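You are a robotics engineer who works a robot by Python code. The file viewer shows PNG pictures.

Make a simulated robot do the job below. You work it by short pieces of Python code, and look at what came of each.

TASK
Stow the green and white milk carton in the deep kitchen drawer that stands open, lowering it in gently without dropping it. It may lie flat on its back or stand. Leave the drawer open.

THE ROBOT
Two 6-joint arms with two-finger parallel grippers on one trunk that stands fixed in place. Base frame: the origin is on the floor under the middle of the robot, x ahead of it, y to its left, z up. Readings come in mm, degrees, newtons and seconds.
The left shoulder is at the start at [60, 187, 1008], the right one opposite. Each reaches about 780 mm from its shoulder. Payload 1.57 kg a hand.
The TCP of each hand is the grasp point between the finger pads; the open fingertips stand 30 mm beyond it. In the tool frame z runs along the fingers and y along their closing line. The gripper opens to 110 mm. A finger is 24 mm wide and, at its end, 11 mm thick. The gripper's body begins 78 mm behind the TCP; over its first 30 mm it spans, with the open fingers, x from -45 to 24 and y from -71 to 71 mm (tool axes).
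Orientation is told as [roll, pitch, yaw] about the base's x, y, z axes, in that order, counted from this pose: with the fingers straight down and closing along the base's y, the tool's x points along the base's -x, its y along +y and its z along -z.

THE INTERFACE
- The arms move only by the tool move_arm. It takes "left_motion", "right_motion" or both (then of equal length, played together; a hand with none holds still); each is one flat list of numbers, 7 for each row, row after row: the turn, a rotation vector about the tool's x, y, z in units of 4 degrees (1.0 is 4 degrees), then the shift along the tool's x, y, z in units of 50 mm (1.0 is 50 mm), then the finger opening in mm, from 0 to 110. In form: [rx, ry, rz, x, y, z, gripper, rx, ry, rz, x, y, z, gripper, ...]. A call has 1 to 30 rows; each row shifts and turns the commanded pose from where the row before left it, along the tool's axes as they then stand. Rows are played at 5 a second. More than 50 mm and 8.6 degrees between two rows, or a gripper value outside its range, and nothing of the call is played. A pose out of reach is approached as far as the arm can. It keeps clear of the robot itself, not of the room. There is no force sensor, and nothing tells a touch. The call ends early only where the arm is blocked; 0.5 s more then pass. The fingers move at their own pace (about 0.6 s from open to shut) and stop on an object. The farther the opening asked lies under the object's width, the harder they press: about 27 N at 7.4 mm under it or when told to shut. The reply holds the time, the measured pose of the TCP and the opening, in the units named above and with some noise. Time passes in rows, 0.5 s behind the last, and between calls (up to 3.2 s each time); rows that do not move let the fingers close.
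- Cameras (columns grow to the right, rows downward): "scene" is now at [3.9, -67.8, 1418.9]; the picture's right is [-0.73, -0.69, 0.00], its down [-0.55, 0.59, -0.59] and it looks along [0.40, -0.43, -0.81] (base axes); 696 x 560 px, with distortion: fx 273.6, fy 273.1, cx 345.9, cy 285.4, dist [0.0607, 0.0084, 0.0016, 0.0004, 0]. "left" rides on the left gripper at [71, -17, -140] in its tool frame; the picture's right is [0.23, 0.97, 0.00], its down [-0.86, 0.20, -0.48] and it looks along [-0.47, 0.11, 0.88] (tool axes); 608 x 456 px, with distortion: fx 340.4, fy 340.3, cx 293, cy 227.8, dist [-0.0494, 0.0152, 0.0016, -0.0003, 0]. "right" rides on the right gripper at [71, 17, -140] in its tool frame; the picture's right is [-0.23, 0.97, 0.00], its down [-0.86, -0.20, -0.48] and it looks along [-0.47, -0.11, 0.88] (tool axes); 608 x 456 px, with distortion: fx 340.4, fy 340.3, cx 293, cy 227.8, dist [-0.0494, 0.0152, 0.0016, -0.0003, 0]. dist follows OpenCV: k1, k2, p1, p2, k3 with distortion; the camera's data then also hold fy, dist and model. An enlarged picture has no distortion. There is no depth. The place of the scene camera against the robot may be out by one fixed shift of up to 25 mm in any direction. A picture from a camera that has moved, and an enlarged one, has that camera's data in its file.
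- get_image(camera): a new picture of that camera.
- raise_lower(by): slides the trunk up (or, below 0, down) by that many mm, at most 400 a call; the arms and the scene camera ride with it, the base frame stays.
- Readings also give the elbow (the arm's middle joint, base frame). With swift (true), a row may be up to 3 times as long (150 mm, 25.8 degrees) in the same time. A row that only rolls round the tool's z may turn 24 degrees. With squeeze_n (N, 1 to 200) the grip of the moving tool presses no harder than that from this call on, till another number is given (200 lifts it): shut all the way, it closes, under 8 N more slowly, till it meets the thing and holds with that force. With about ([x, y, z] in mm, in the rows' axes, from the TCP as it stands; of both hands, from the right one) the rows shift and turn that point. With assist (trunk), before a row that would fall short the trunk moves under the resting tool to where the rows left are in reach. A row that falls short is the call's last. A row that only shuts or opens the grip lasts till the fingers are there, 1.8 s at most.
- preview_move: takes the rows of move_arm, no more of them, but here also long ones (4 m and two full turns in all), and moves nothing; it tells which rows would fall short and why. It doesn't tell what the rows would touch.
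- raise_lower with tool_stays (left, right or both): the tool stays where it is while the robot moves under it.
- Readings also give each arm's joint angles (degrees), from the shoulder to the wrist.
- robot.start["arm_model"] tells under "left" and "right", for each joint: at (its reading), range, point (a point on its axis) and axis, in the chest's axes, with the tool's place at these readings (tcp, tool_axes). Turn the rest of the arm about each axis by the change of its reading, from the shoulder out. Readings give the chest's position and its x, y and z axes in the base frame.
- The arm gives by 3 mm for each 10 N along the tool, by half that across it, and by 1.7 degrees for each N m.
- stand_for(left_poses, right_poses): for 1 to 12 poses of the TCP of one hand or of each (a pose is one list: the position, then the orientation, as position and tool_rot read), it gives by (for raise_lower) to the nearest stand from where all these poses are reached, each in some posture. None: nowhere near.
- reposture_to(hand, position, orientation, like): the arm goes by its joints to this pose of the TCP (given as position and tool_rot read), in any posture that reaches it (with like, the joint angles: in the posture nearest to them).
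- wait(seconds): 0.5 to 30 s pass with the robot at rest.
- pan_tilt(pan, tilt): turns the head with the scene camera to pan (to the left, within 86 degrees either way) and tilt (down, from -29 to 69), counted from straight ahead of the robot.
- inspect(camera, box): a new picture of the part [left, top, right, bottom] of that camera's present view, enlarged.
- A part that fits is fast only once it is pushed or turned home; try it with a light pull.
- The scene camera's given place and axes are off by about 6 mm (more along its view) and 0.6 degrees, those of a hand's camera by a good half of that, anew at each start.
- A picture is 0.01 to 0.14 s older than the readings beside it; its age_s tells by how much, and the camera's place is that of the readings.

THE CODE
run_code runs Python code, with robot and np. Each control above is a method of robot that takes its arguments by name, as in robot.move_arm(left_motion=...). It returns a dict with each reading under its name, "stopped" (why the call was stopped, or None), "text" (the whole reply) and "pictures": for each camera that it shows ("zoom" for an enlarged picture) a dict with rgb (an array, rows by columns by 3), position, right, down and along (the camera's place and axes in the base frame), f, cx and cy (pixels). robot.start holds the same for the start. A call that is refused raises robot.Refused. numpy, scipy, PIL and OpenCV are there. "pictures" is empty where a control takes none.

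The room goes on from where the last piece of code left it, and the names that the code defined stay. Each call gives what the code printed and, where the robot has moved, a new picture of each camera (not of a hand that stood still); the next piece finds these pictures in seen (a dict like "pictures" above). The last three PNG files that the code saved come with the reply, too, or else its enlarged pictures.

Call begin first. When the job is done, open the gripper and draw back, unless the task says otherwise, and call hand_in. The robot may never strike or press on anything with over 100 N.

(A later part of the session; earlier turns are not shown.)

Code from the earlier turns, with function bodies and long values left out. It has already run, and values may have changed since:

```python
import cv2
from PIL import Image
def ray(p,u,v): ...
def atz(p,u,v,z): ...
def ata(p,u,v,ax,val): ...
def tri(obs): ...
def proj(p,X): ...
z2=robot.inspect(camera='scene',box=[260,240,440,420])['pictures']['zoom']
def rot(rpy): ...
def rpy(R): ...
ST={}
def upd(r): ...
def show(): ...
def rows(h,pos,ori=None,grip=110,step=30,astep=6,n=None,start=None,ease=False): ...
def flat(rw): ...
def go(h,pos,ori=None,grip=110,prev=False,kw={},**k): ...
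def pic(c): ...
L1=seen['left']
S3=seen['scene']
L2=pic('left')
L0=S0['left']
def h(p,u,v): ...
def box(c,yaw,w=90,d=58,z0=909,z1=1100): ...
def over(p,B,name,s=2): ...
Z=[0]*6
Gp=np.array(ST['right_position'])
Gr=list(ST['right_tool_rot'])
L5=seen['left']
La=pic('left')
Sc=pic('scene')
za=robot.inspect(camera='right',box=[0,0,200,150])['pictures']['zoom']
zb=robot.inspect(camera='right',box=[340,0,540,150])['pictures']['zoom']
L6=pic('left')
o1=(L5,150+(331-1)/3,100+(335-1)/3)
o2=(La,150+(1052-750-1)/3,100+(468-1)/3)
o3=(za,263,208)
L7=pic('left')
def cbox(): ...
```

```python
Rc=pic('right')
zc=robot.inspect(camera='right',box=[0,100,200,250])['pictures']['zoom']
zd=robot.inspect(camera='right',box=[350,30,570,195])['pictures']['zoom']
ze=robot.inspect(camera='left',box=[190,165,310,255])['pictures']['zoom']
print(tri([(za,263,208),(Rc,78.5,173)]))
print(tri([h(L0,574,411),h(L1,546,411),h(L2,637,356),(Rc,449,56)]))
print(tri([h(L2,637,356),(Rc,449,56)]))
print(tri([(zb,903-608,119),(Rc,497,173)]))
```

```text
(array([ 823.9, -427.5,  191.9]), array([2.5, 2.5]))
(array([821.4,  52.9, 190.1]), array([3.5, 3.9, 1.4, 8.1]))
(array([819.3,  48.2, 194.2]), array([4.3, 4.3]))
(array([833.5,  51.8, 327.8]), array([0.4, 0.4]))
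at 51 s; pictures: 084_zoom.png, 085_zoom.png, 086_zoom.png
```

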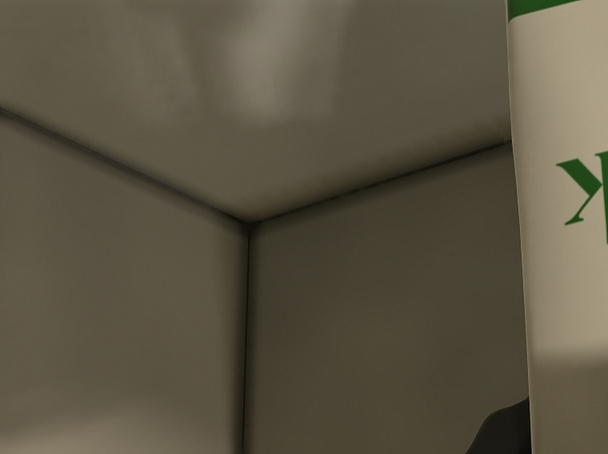

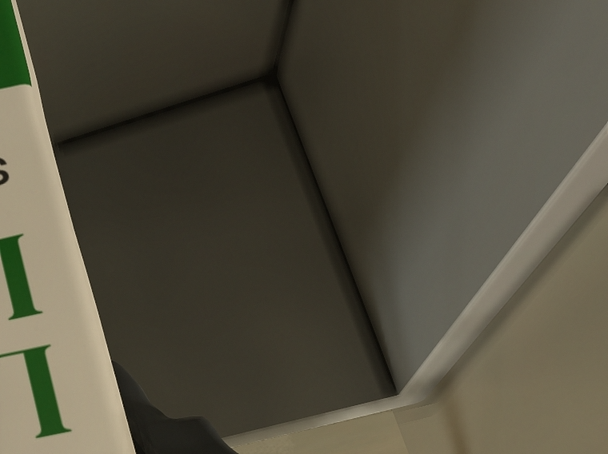

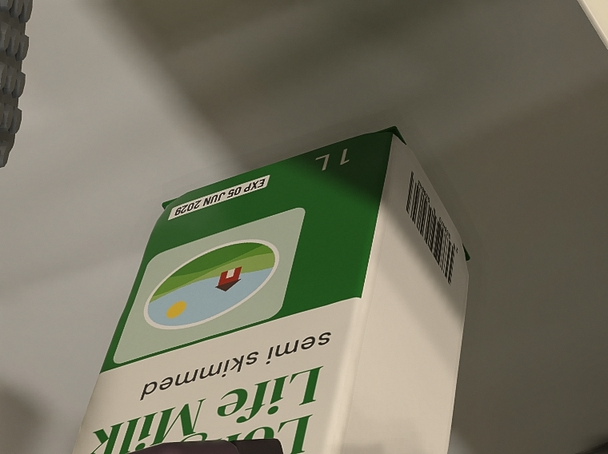

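```python
go('right',[647,-110,355],[0,-45.1,-6.3],grip=0,ease=True,step=6); show()
def gray(p): return cv2.cvtColor(p['rgb'],cv2.COLOR_RGB2GRAY)
def flow(a,b,roi):
    m=np.zeros(a.shape,np.uint8); m[roi[1]:roi[3],roi[0]:roi[2]]=255
    p=cv2.goodFeaturesToTrack(a,60,0.08,4,mask=m)
    q,s,e=cv2.calcOpticalFlowPyrLK(a,b,p,None,winSize=(21,21),maxLevel=3)
    return np.median((q-p)[s[:,0]==1][:,0],axis=0)
def zfoot(): return robot.inspect(camera='left',box=[200,150,320,240])['pictures']['zoom']
Rref=gray(pic('right')); zf=zfoot(); zprev=gray(zf); log=[]
def down(d):
    global zprev,zf
    R=rot(ST['right_tool_rot']); v=R.T@np.array([0,0,-d/2])/50
    upd(robot.move_arm(right_motion=flat([[0,0,0]+list(v)+[0]]*2+[Z+[0]])))
    zf=zfoot(); g=gray(zf); rg=gray(pic('right'))
    fl=flow(zprev,g,(180,130,420,330)); zprev=g
    f1=flow(Rref,rg,(185,5,300,75)); f2=flow(Rref,rg,(245,200,395,290))
    print(ST['right_position'],ST['right_tool_rot'],'chest',ST['chest position'][2],'foot',np.round(fl,2).tolist(),'inhand',np.round(f1.astype(float),2),np.round(f2.astype(float),2),ST['stopped'])
    return fl,f1,f2
for i in range(3): down(3)
Image.fromarray(zf['rgb']).save('zf.png')
```

```text
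left [470.4, 86.4, 571.9] [0.2, -12.0, -42.3] 109.9 [-10.3, 20.1, 0.0, 64.9, 6.2, 84.7, -32.0] elbow [185.7, 164.7, 755.1]
right [644.9, -109.9, 356.4] [0.3, -44.9, -6.3] 88.3 [-13.0, 43.7, 0.0, 90.9, -81.6, 13.5, 95.3] elbow [274.2, -137.2, 681.8]
chest [1.7, -0.3, 498.1] [-26.0, 964.0] stopped None t 53.5
[646.2, -110.7, 353.1] [0.2, -44.9, -6.2] chest 498.1 foot [0.9599999785423279, -2.3399999141693115] inhand [ 0.  -0.1] [0.  0.2] None
[646.7, -109.4, 348.9] [0.2, -44.9, -6.2] chest 498.1 foot [4.730000019073486, -5.630000114440918] inhand [-0.  0.] [-0.  -0.1] None
[646.5, -108.1, 346.4] [0.2, -44.9, -6.3] chest 498.1 foot [2.3399999141693115, -5.269999980926514] inhand [-0. -0.] [-0.   0.1] None
at 56 s; pictures: scene, right, zf.png
```

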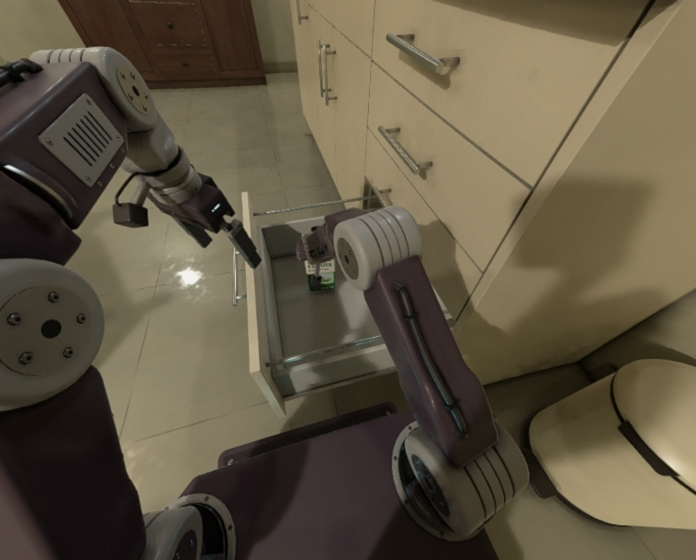

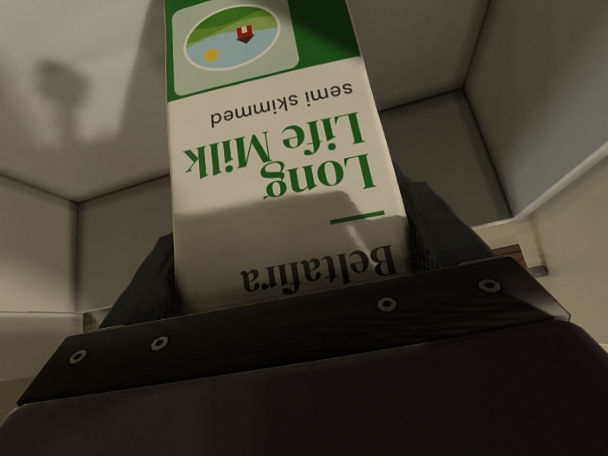

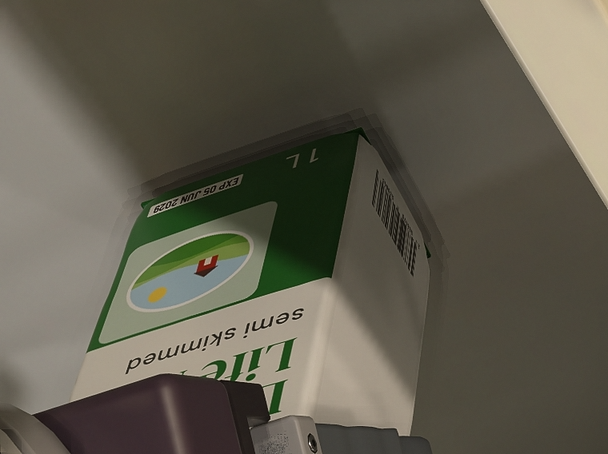

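```python
for i in range(7):
    zb4=ST['right_position'][2]
    fl,f1,f2=down(2.5)
    if abs(fl[1])<1.3 or np.abs(f1).max()>0.6 or np.abs(f2).max()>0.6 or ST['stopped']: break
Image.fromarray(zf['rgb']).save('zf.png')
```

```text
[645.5, -109.1, 343.7] [0.2, -44.9, -6.3] chest 498.1 foot [-0.5699999928474426, -7.150000095367432] inhand [-0. -0.] [-0. -0.] None
[644.8, -110.2, 341.0] [0.3, -44.9, -6.3] chest 498.1 foot [-1.0099999904632568, -4.409999847412109] inhand [-0. -0.] [-0.1 -0. ] None
[645.4, -109.7, 338.5] [0.2, -44.9, -6.2] chest 498.1 foot [2.6500000953674316, -4.639999866485596] inhand [-0.  -0.1] [-0.   0.1] None
[646.5, -111.0, 335.7] [0.2, -44.9, -6.3] chest 498.1 foot [-1.9199999570846558, -1.909999966621399] inhand [-0.  -0.1] [-0.   0.1] None
[645.6, -110.3, 333.3] [0.3, -44.9, -6.3] chest 498.1 foot [2.569999933242798, -6.079999923706055] inhand [-0.  -0.1] [-0.1  0.1] None
[645.8, -110.7, 330.4] [0.3, -44.9, -6.3] chest 498.1 foot [2.990000009536743, -6.739999771118164] inhand [-0.  -0.1] [-0.1  0. ] None
[645.7, -110.0, 328.2] [0.2, -44.9, -6.2] chest 498.1 foot [2.049999952316284, -4.789999961853027] inhand [ 0. -0.] [-0.1 -0. ] None
at 61 s; pictures: scene, right, zf.png
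```

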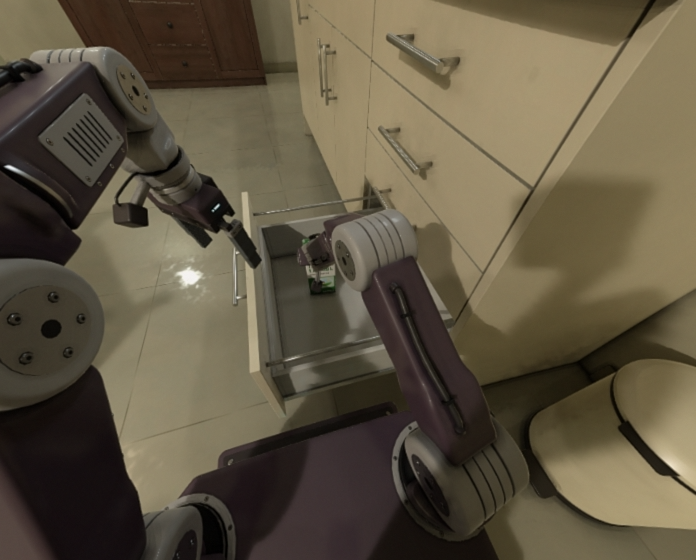

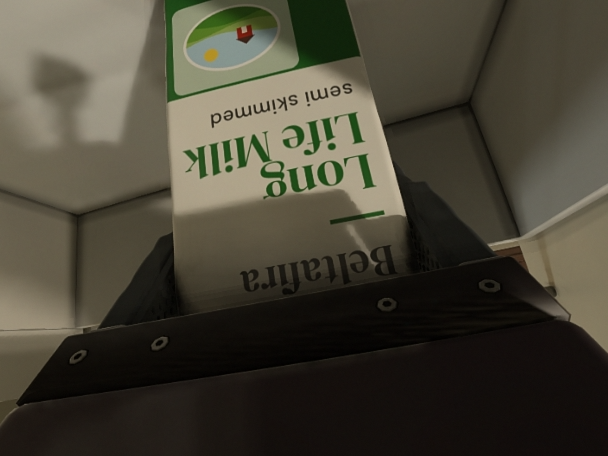

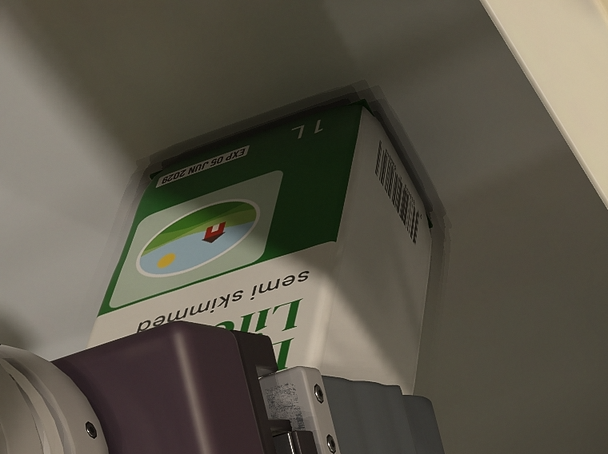

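```python
for i in range(7):
    fl,f1,f2=down(2.0)
    if abs(fl[1])<1.0 or np.abs(f1).max()>0.6 or np.abs(f2).max()>0.6 or ST['stopped']: break
Image.fromarray(zf['rgb']).save('zf.png')
```

```text
[644.7, -109.5, 326.0] [0.2, -44.9, -6.2] chest 498.1 foot [-0.17000000178813934, -5.269999980926514] inhand [0.1 0.4] [-0.1 -0.3] None
[644.4, -109.2, 325.9] [0.0, -45.1, -6.2] chest 498.2 foot [1.2599999904632568, -1.8899999856948853] inhand [0.1 0.1] [-0.1 -0.2] None
[644.0, -108.8, 326.7] [-0.4, -45.4, -6.3] chest 498.3 foot [1.2400000095367432, -1.4700000286102295] inhand [ 8.1 11.8] [-0.2 -7.8] None
at 63 s; pictures: scene, zf.png
```

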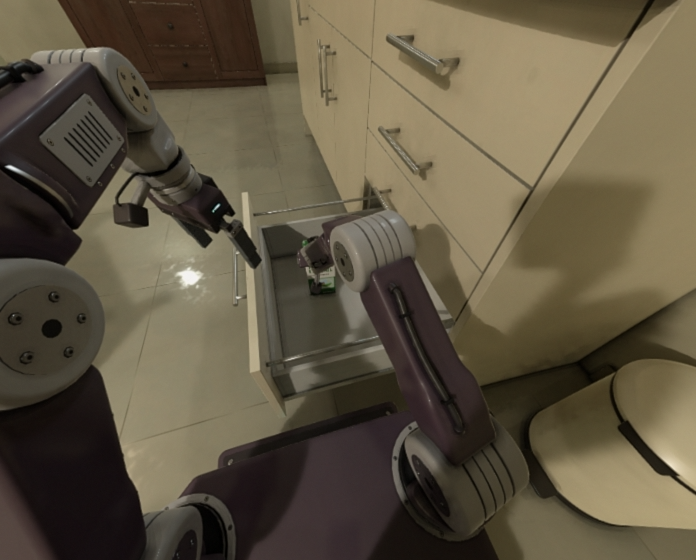

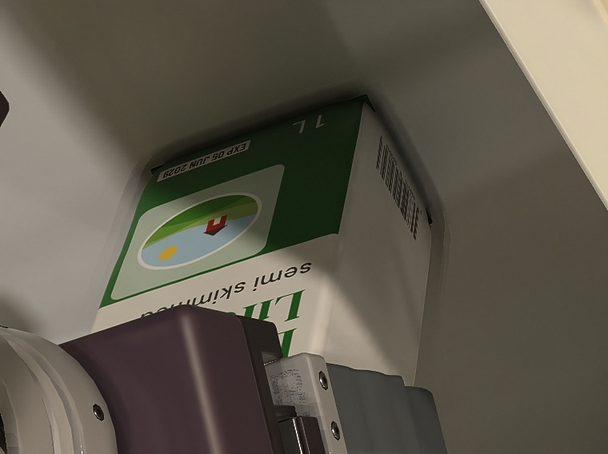

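```python
Rd=pic('right')
print(flow(Rref,gray(Rd),(185,5,300,75)),flow(Rref,gray(Rd),(245,200,395,290)))
Image.fromarray(np.hstack([Rc['rgb'],Rd['rgb']])).save('cmp.png')
show()
```

```text
[ 0.2 -0. ] [-0.1 -0. ]
left [470.1, 86.5, 572.1] [0.2, -12.0, -42.3] 109.9 [-10.3, 20.1, 0.0, 64.9, 6.2, 84.6, -32.0] elbow [189.7, 163.3, 754.8]
right [644.0, -108.8, 326.7] [-0.4, -45.4, -6.3] 88.3 [-13.5, 47.9, 0.0, 91.1, -100.1, 14.5, 114.6] elbow [286.4, -135.3, 664.3]
chest [1.1, -0.1, 498.3] [-26.0, 964.0] stopped None t 63.2
at 63 s; pictures: cmp.png
```

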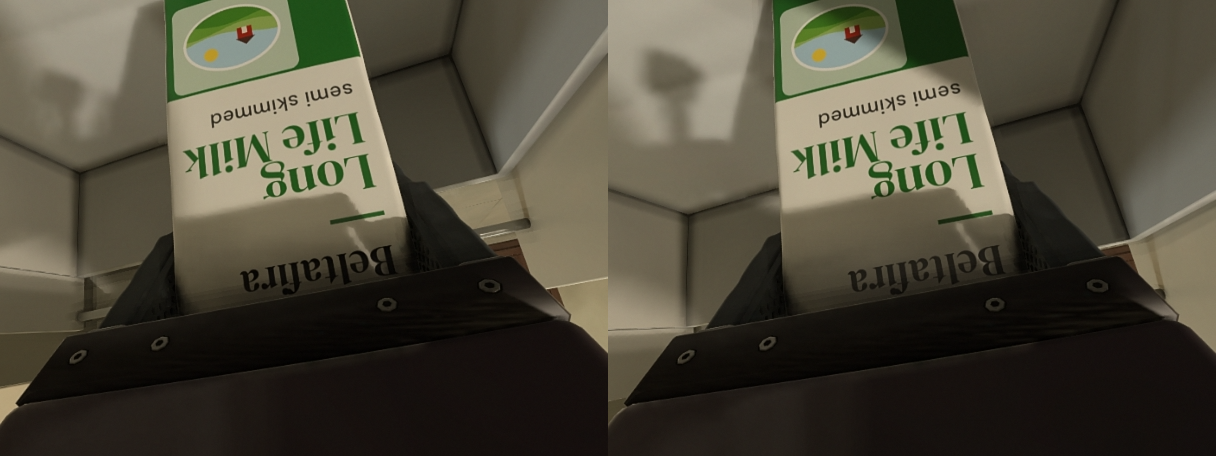

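```python
upd(robot.move_arm(right_motion=flat([Z+[g] for g in(82,85,88,91,94,98,103,110,110,110)])))
show()
zf2=zfoot(); print(flow(zprev,gray(zf2),(180,110,420,280)))
Image.fromarray(np.hstack([zf['rgb'],zf2['rgb']])).save('cmp.png')
```

```text
left [470.3, 86.4, 572.0] [0.2, -12.0, -42.3] 109.9 [-10.3, 20.1, 0.0, 64.8, 6.2, 84.7, -32.0] elbow [186.1, 164.7, 756.5]
right [644.5, -109.6, 321.9] [0.3, -45.0, -6.7] 109.7 [-13.1, 48.3, 0.0, 91.0, -101.5, 13.9, 116.1] elbow [287.7, -134.9, 661.7]
chest [1.4, -0.3, 498.2] [-26.0, 964.0] stopped None t 66.0
[0.3 0.1]
at 66 s; pictures: scene, right, cmp.png
```

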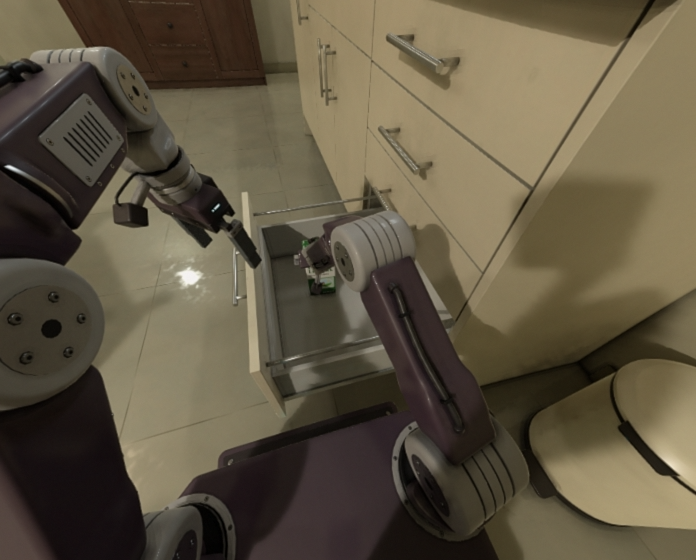

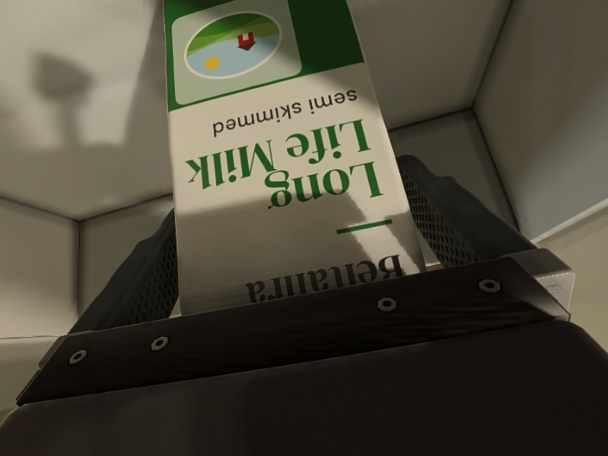

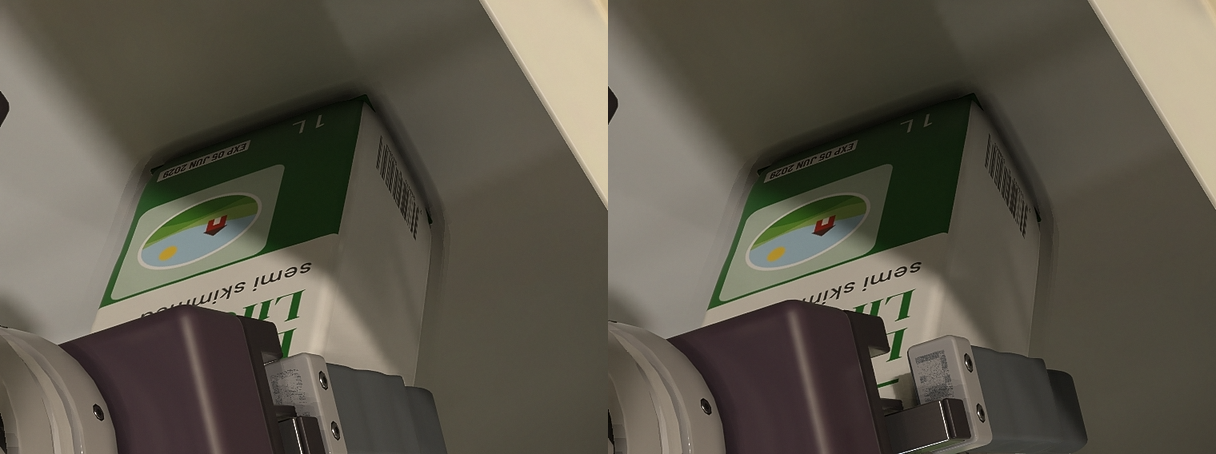

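```python
P=np.array(ST['right_position']);R=rot(ST['right_tool_rot'])
go('right',P-R[:,2]*120+[0,0,10],None,grip=110,ease=True,step=10); show()
Re=pic('right'); Image.fromarray(Re['rgb']).save('re.png')
if not ST['stopped']:
    go('right',[500,-110,600],[0,-30,-6],grip=110,prev=True)
    go('right',[500,-110,600],[0,-30,-6],grip=110,ease=True,step=20); show()
zf3=zfoot(); print(flow(gray(zf2),gray(zf3),(180,110,420,280)))
Image.fromarray(pic('left')['rgb']).save('le.png')
```

```text
left [470.3, 86.4, 572.0] [0.2, -12.0, -42.3] 109.9 [-10.3, 20.2, 0.0, 64.8, 6.2, 84.7, -32.0] elbow [190.9, 163.1, 756.3]
right [561.0, -100.1, 416.1] [0.4, -45.1, -6.7] 109.7 [-17.7, 23.9, 0.0, 111.9, -84.7, 16.8, 102.2] elbow [196.5, -142.6, 745.3]
chest [1.3, -0.3, 498.2] [-26.0, 964.0] stopped None t 70.5
every row is in reach
left [470.3, 86.4, 571.9] [0.2, -12.0, -42.3] 109.9 [-10.3, 20.2, 0.0, 64.8, 6.2, 84.7, -32.0] elbow [190.9, 163.1, 756.3]
right [498.3, -110.5, 601.0] [0.0, -30.3, -6.1] 109.7 [-15.9, 9.0, 0.0, 80.2, -12.3, 62.8, 24.9] elbow [133.4, -167.1, 773.6]
chest [1.1, -0.3, 498.2] [-26.0, 964.0] stopped None t 74.1
[0.2 0.3]
at 74 s; pictures: scene, right, re.png, le.png
```

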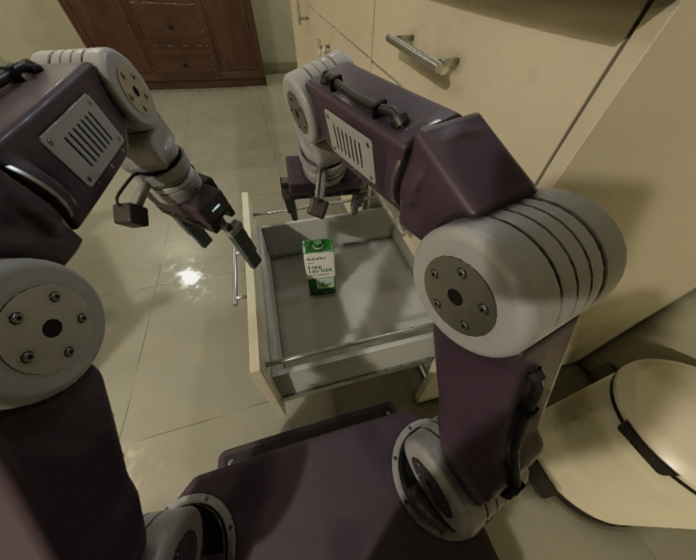

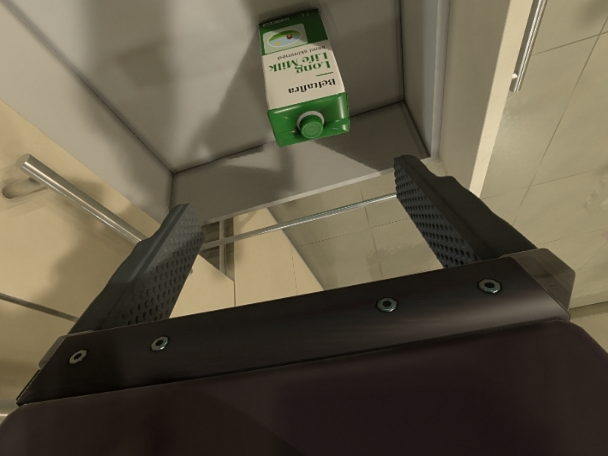

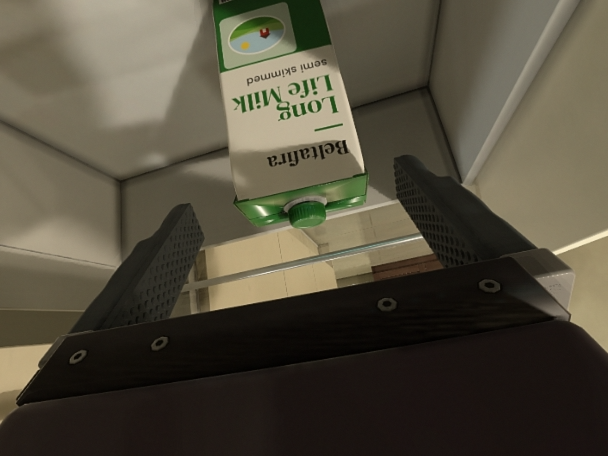

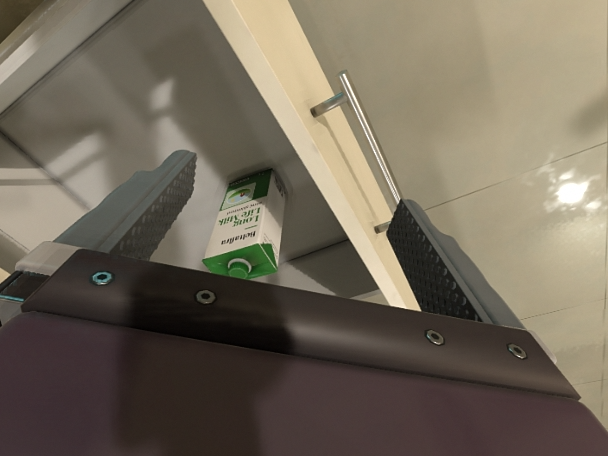

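```python
Rf=seen['right']
print('cap top',tri([(Rf,312,128),(Re,307,220)]))
go('left',[420,200,600],[0,-12,-42],ease=True)
upd(robot.raise_lower(by=300))
if not ST['stopped']: upd(robot.raise_lower(by=210))
show()
Sf=pic('scene')
Image.fromarray(np.hstack([S3['rgb'],Sf['rgb']])).save('cmp.png')
```

```text
cap top (array([ 639.7, -108.9,  390.8]), array([0.6, 0.6]))
left [419.5, 198.4, 1107.2] [-0.1, -11.9, -41.8] 109.9 [7.9, 9.4, 0.0, 73.3, 9.2, 89.6, -49.1] elbow [137.6, 200.6, 1284.8]
right [498.1, -108.8, 1110.8] [-0.1, -30.2, -6.1] 109.7 [-16.0, 9.3, 0.0, 79.2, -12.3, 63.7, 24.9] elbow [136.9, -165.7, 1279.1]
chest [1.1, -0.2, 1005.1] [-536.0, 454.0] stopped None t 84.2
at 84 s; pictures: scene, right, left, cmp.png
```

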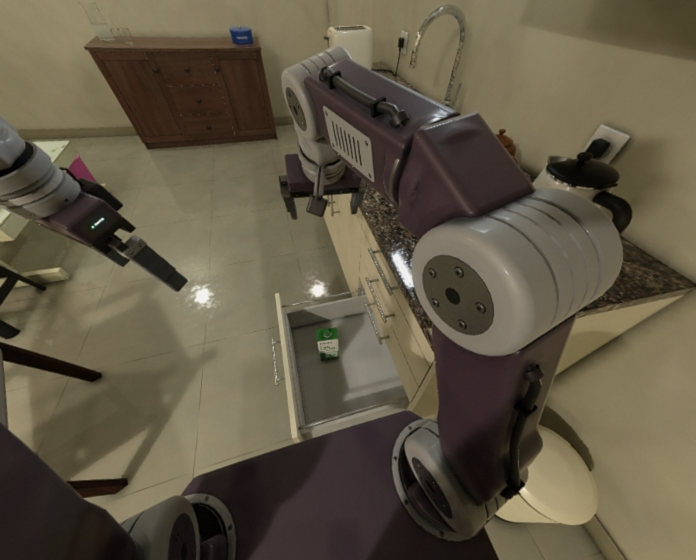

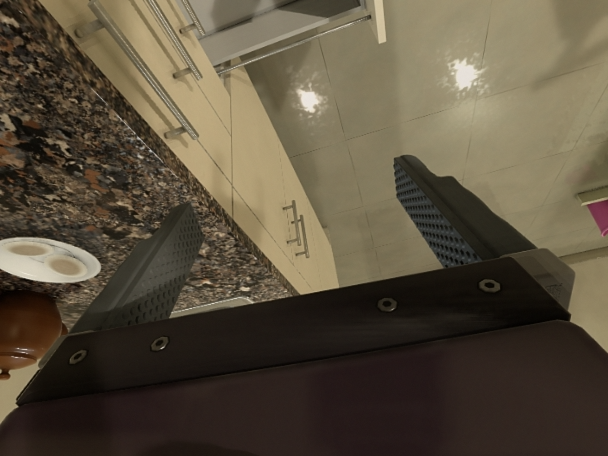

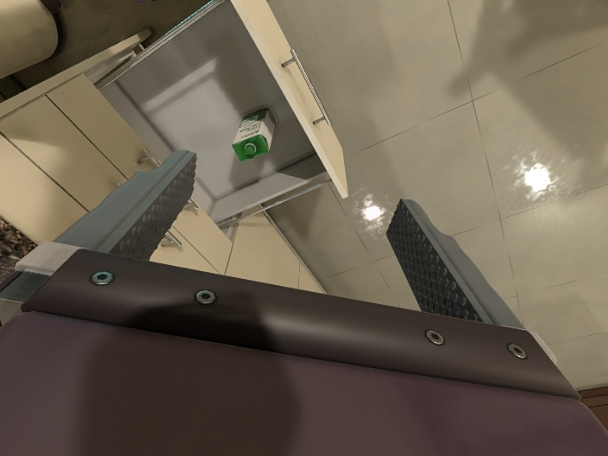

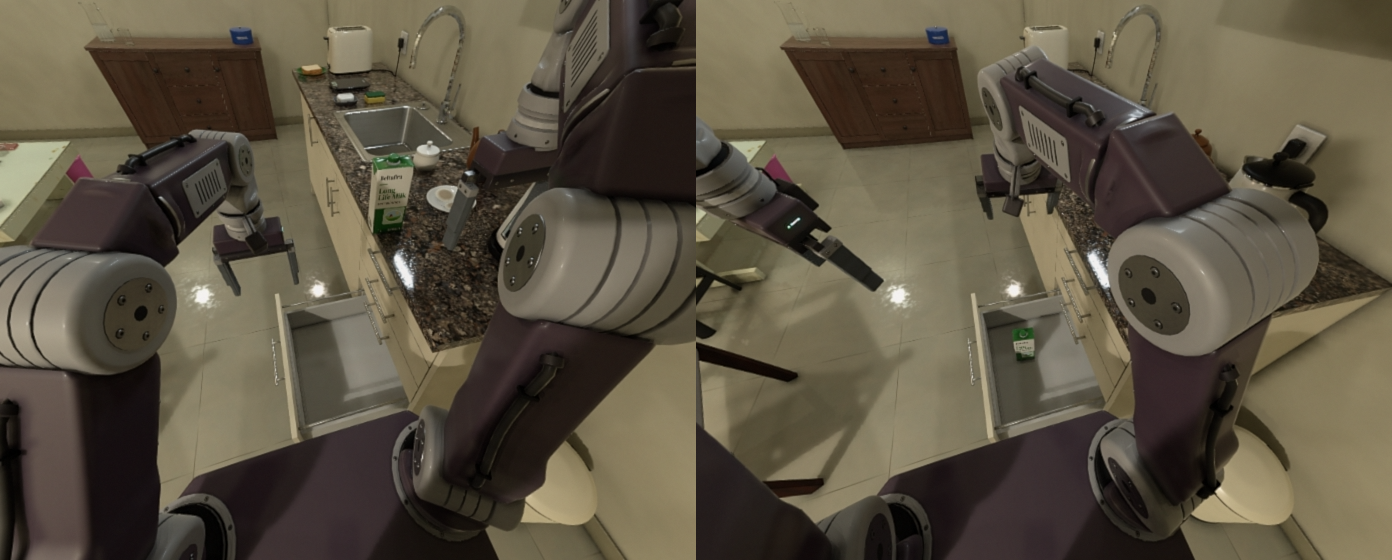

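Request:
hand_in()

```text
Handed in.
```

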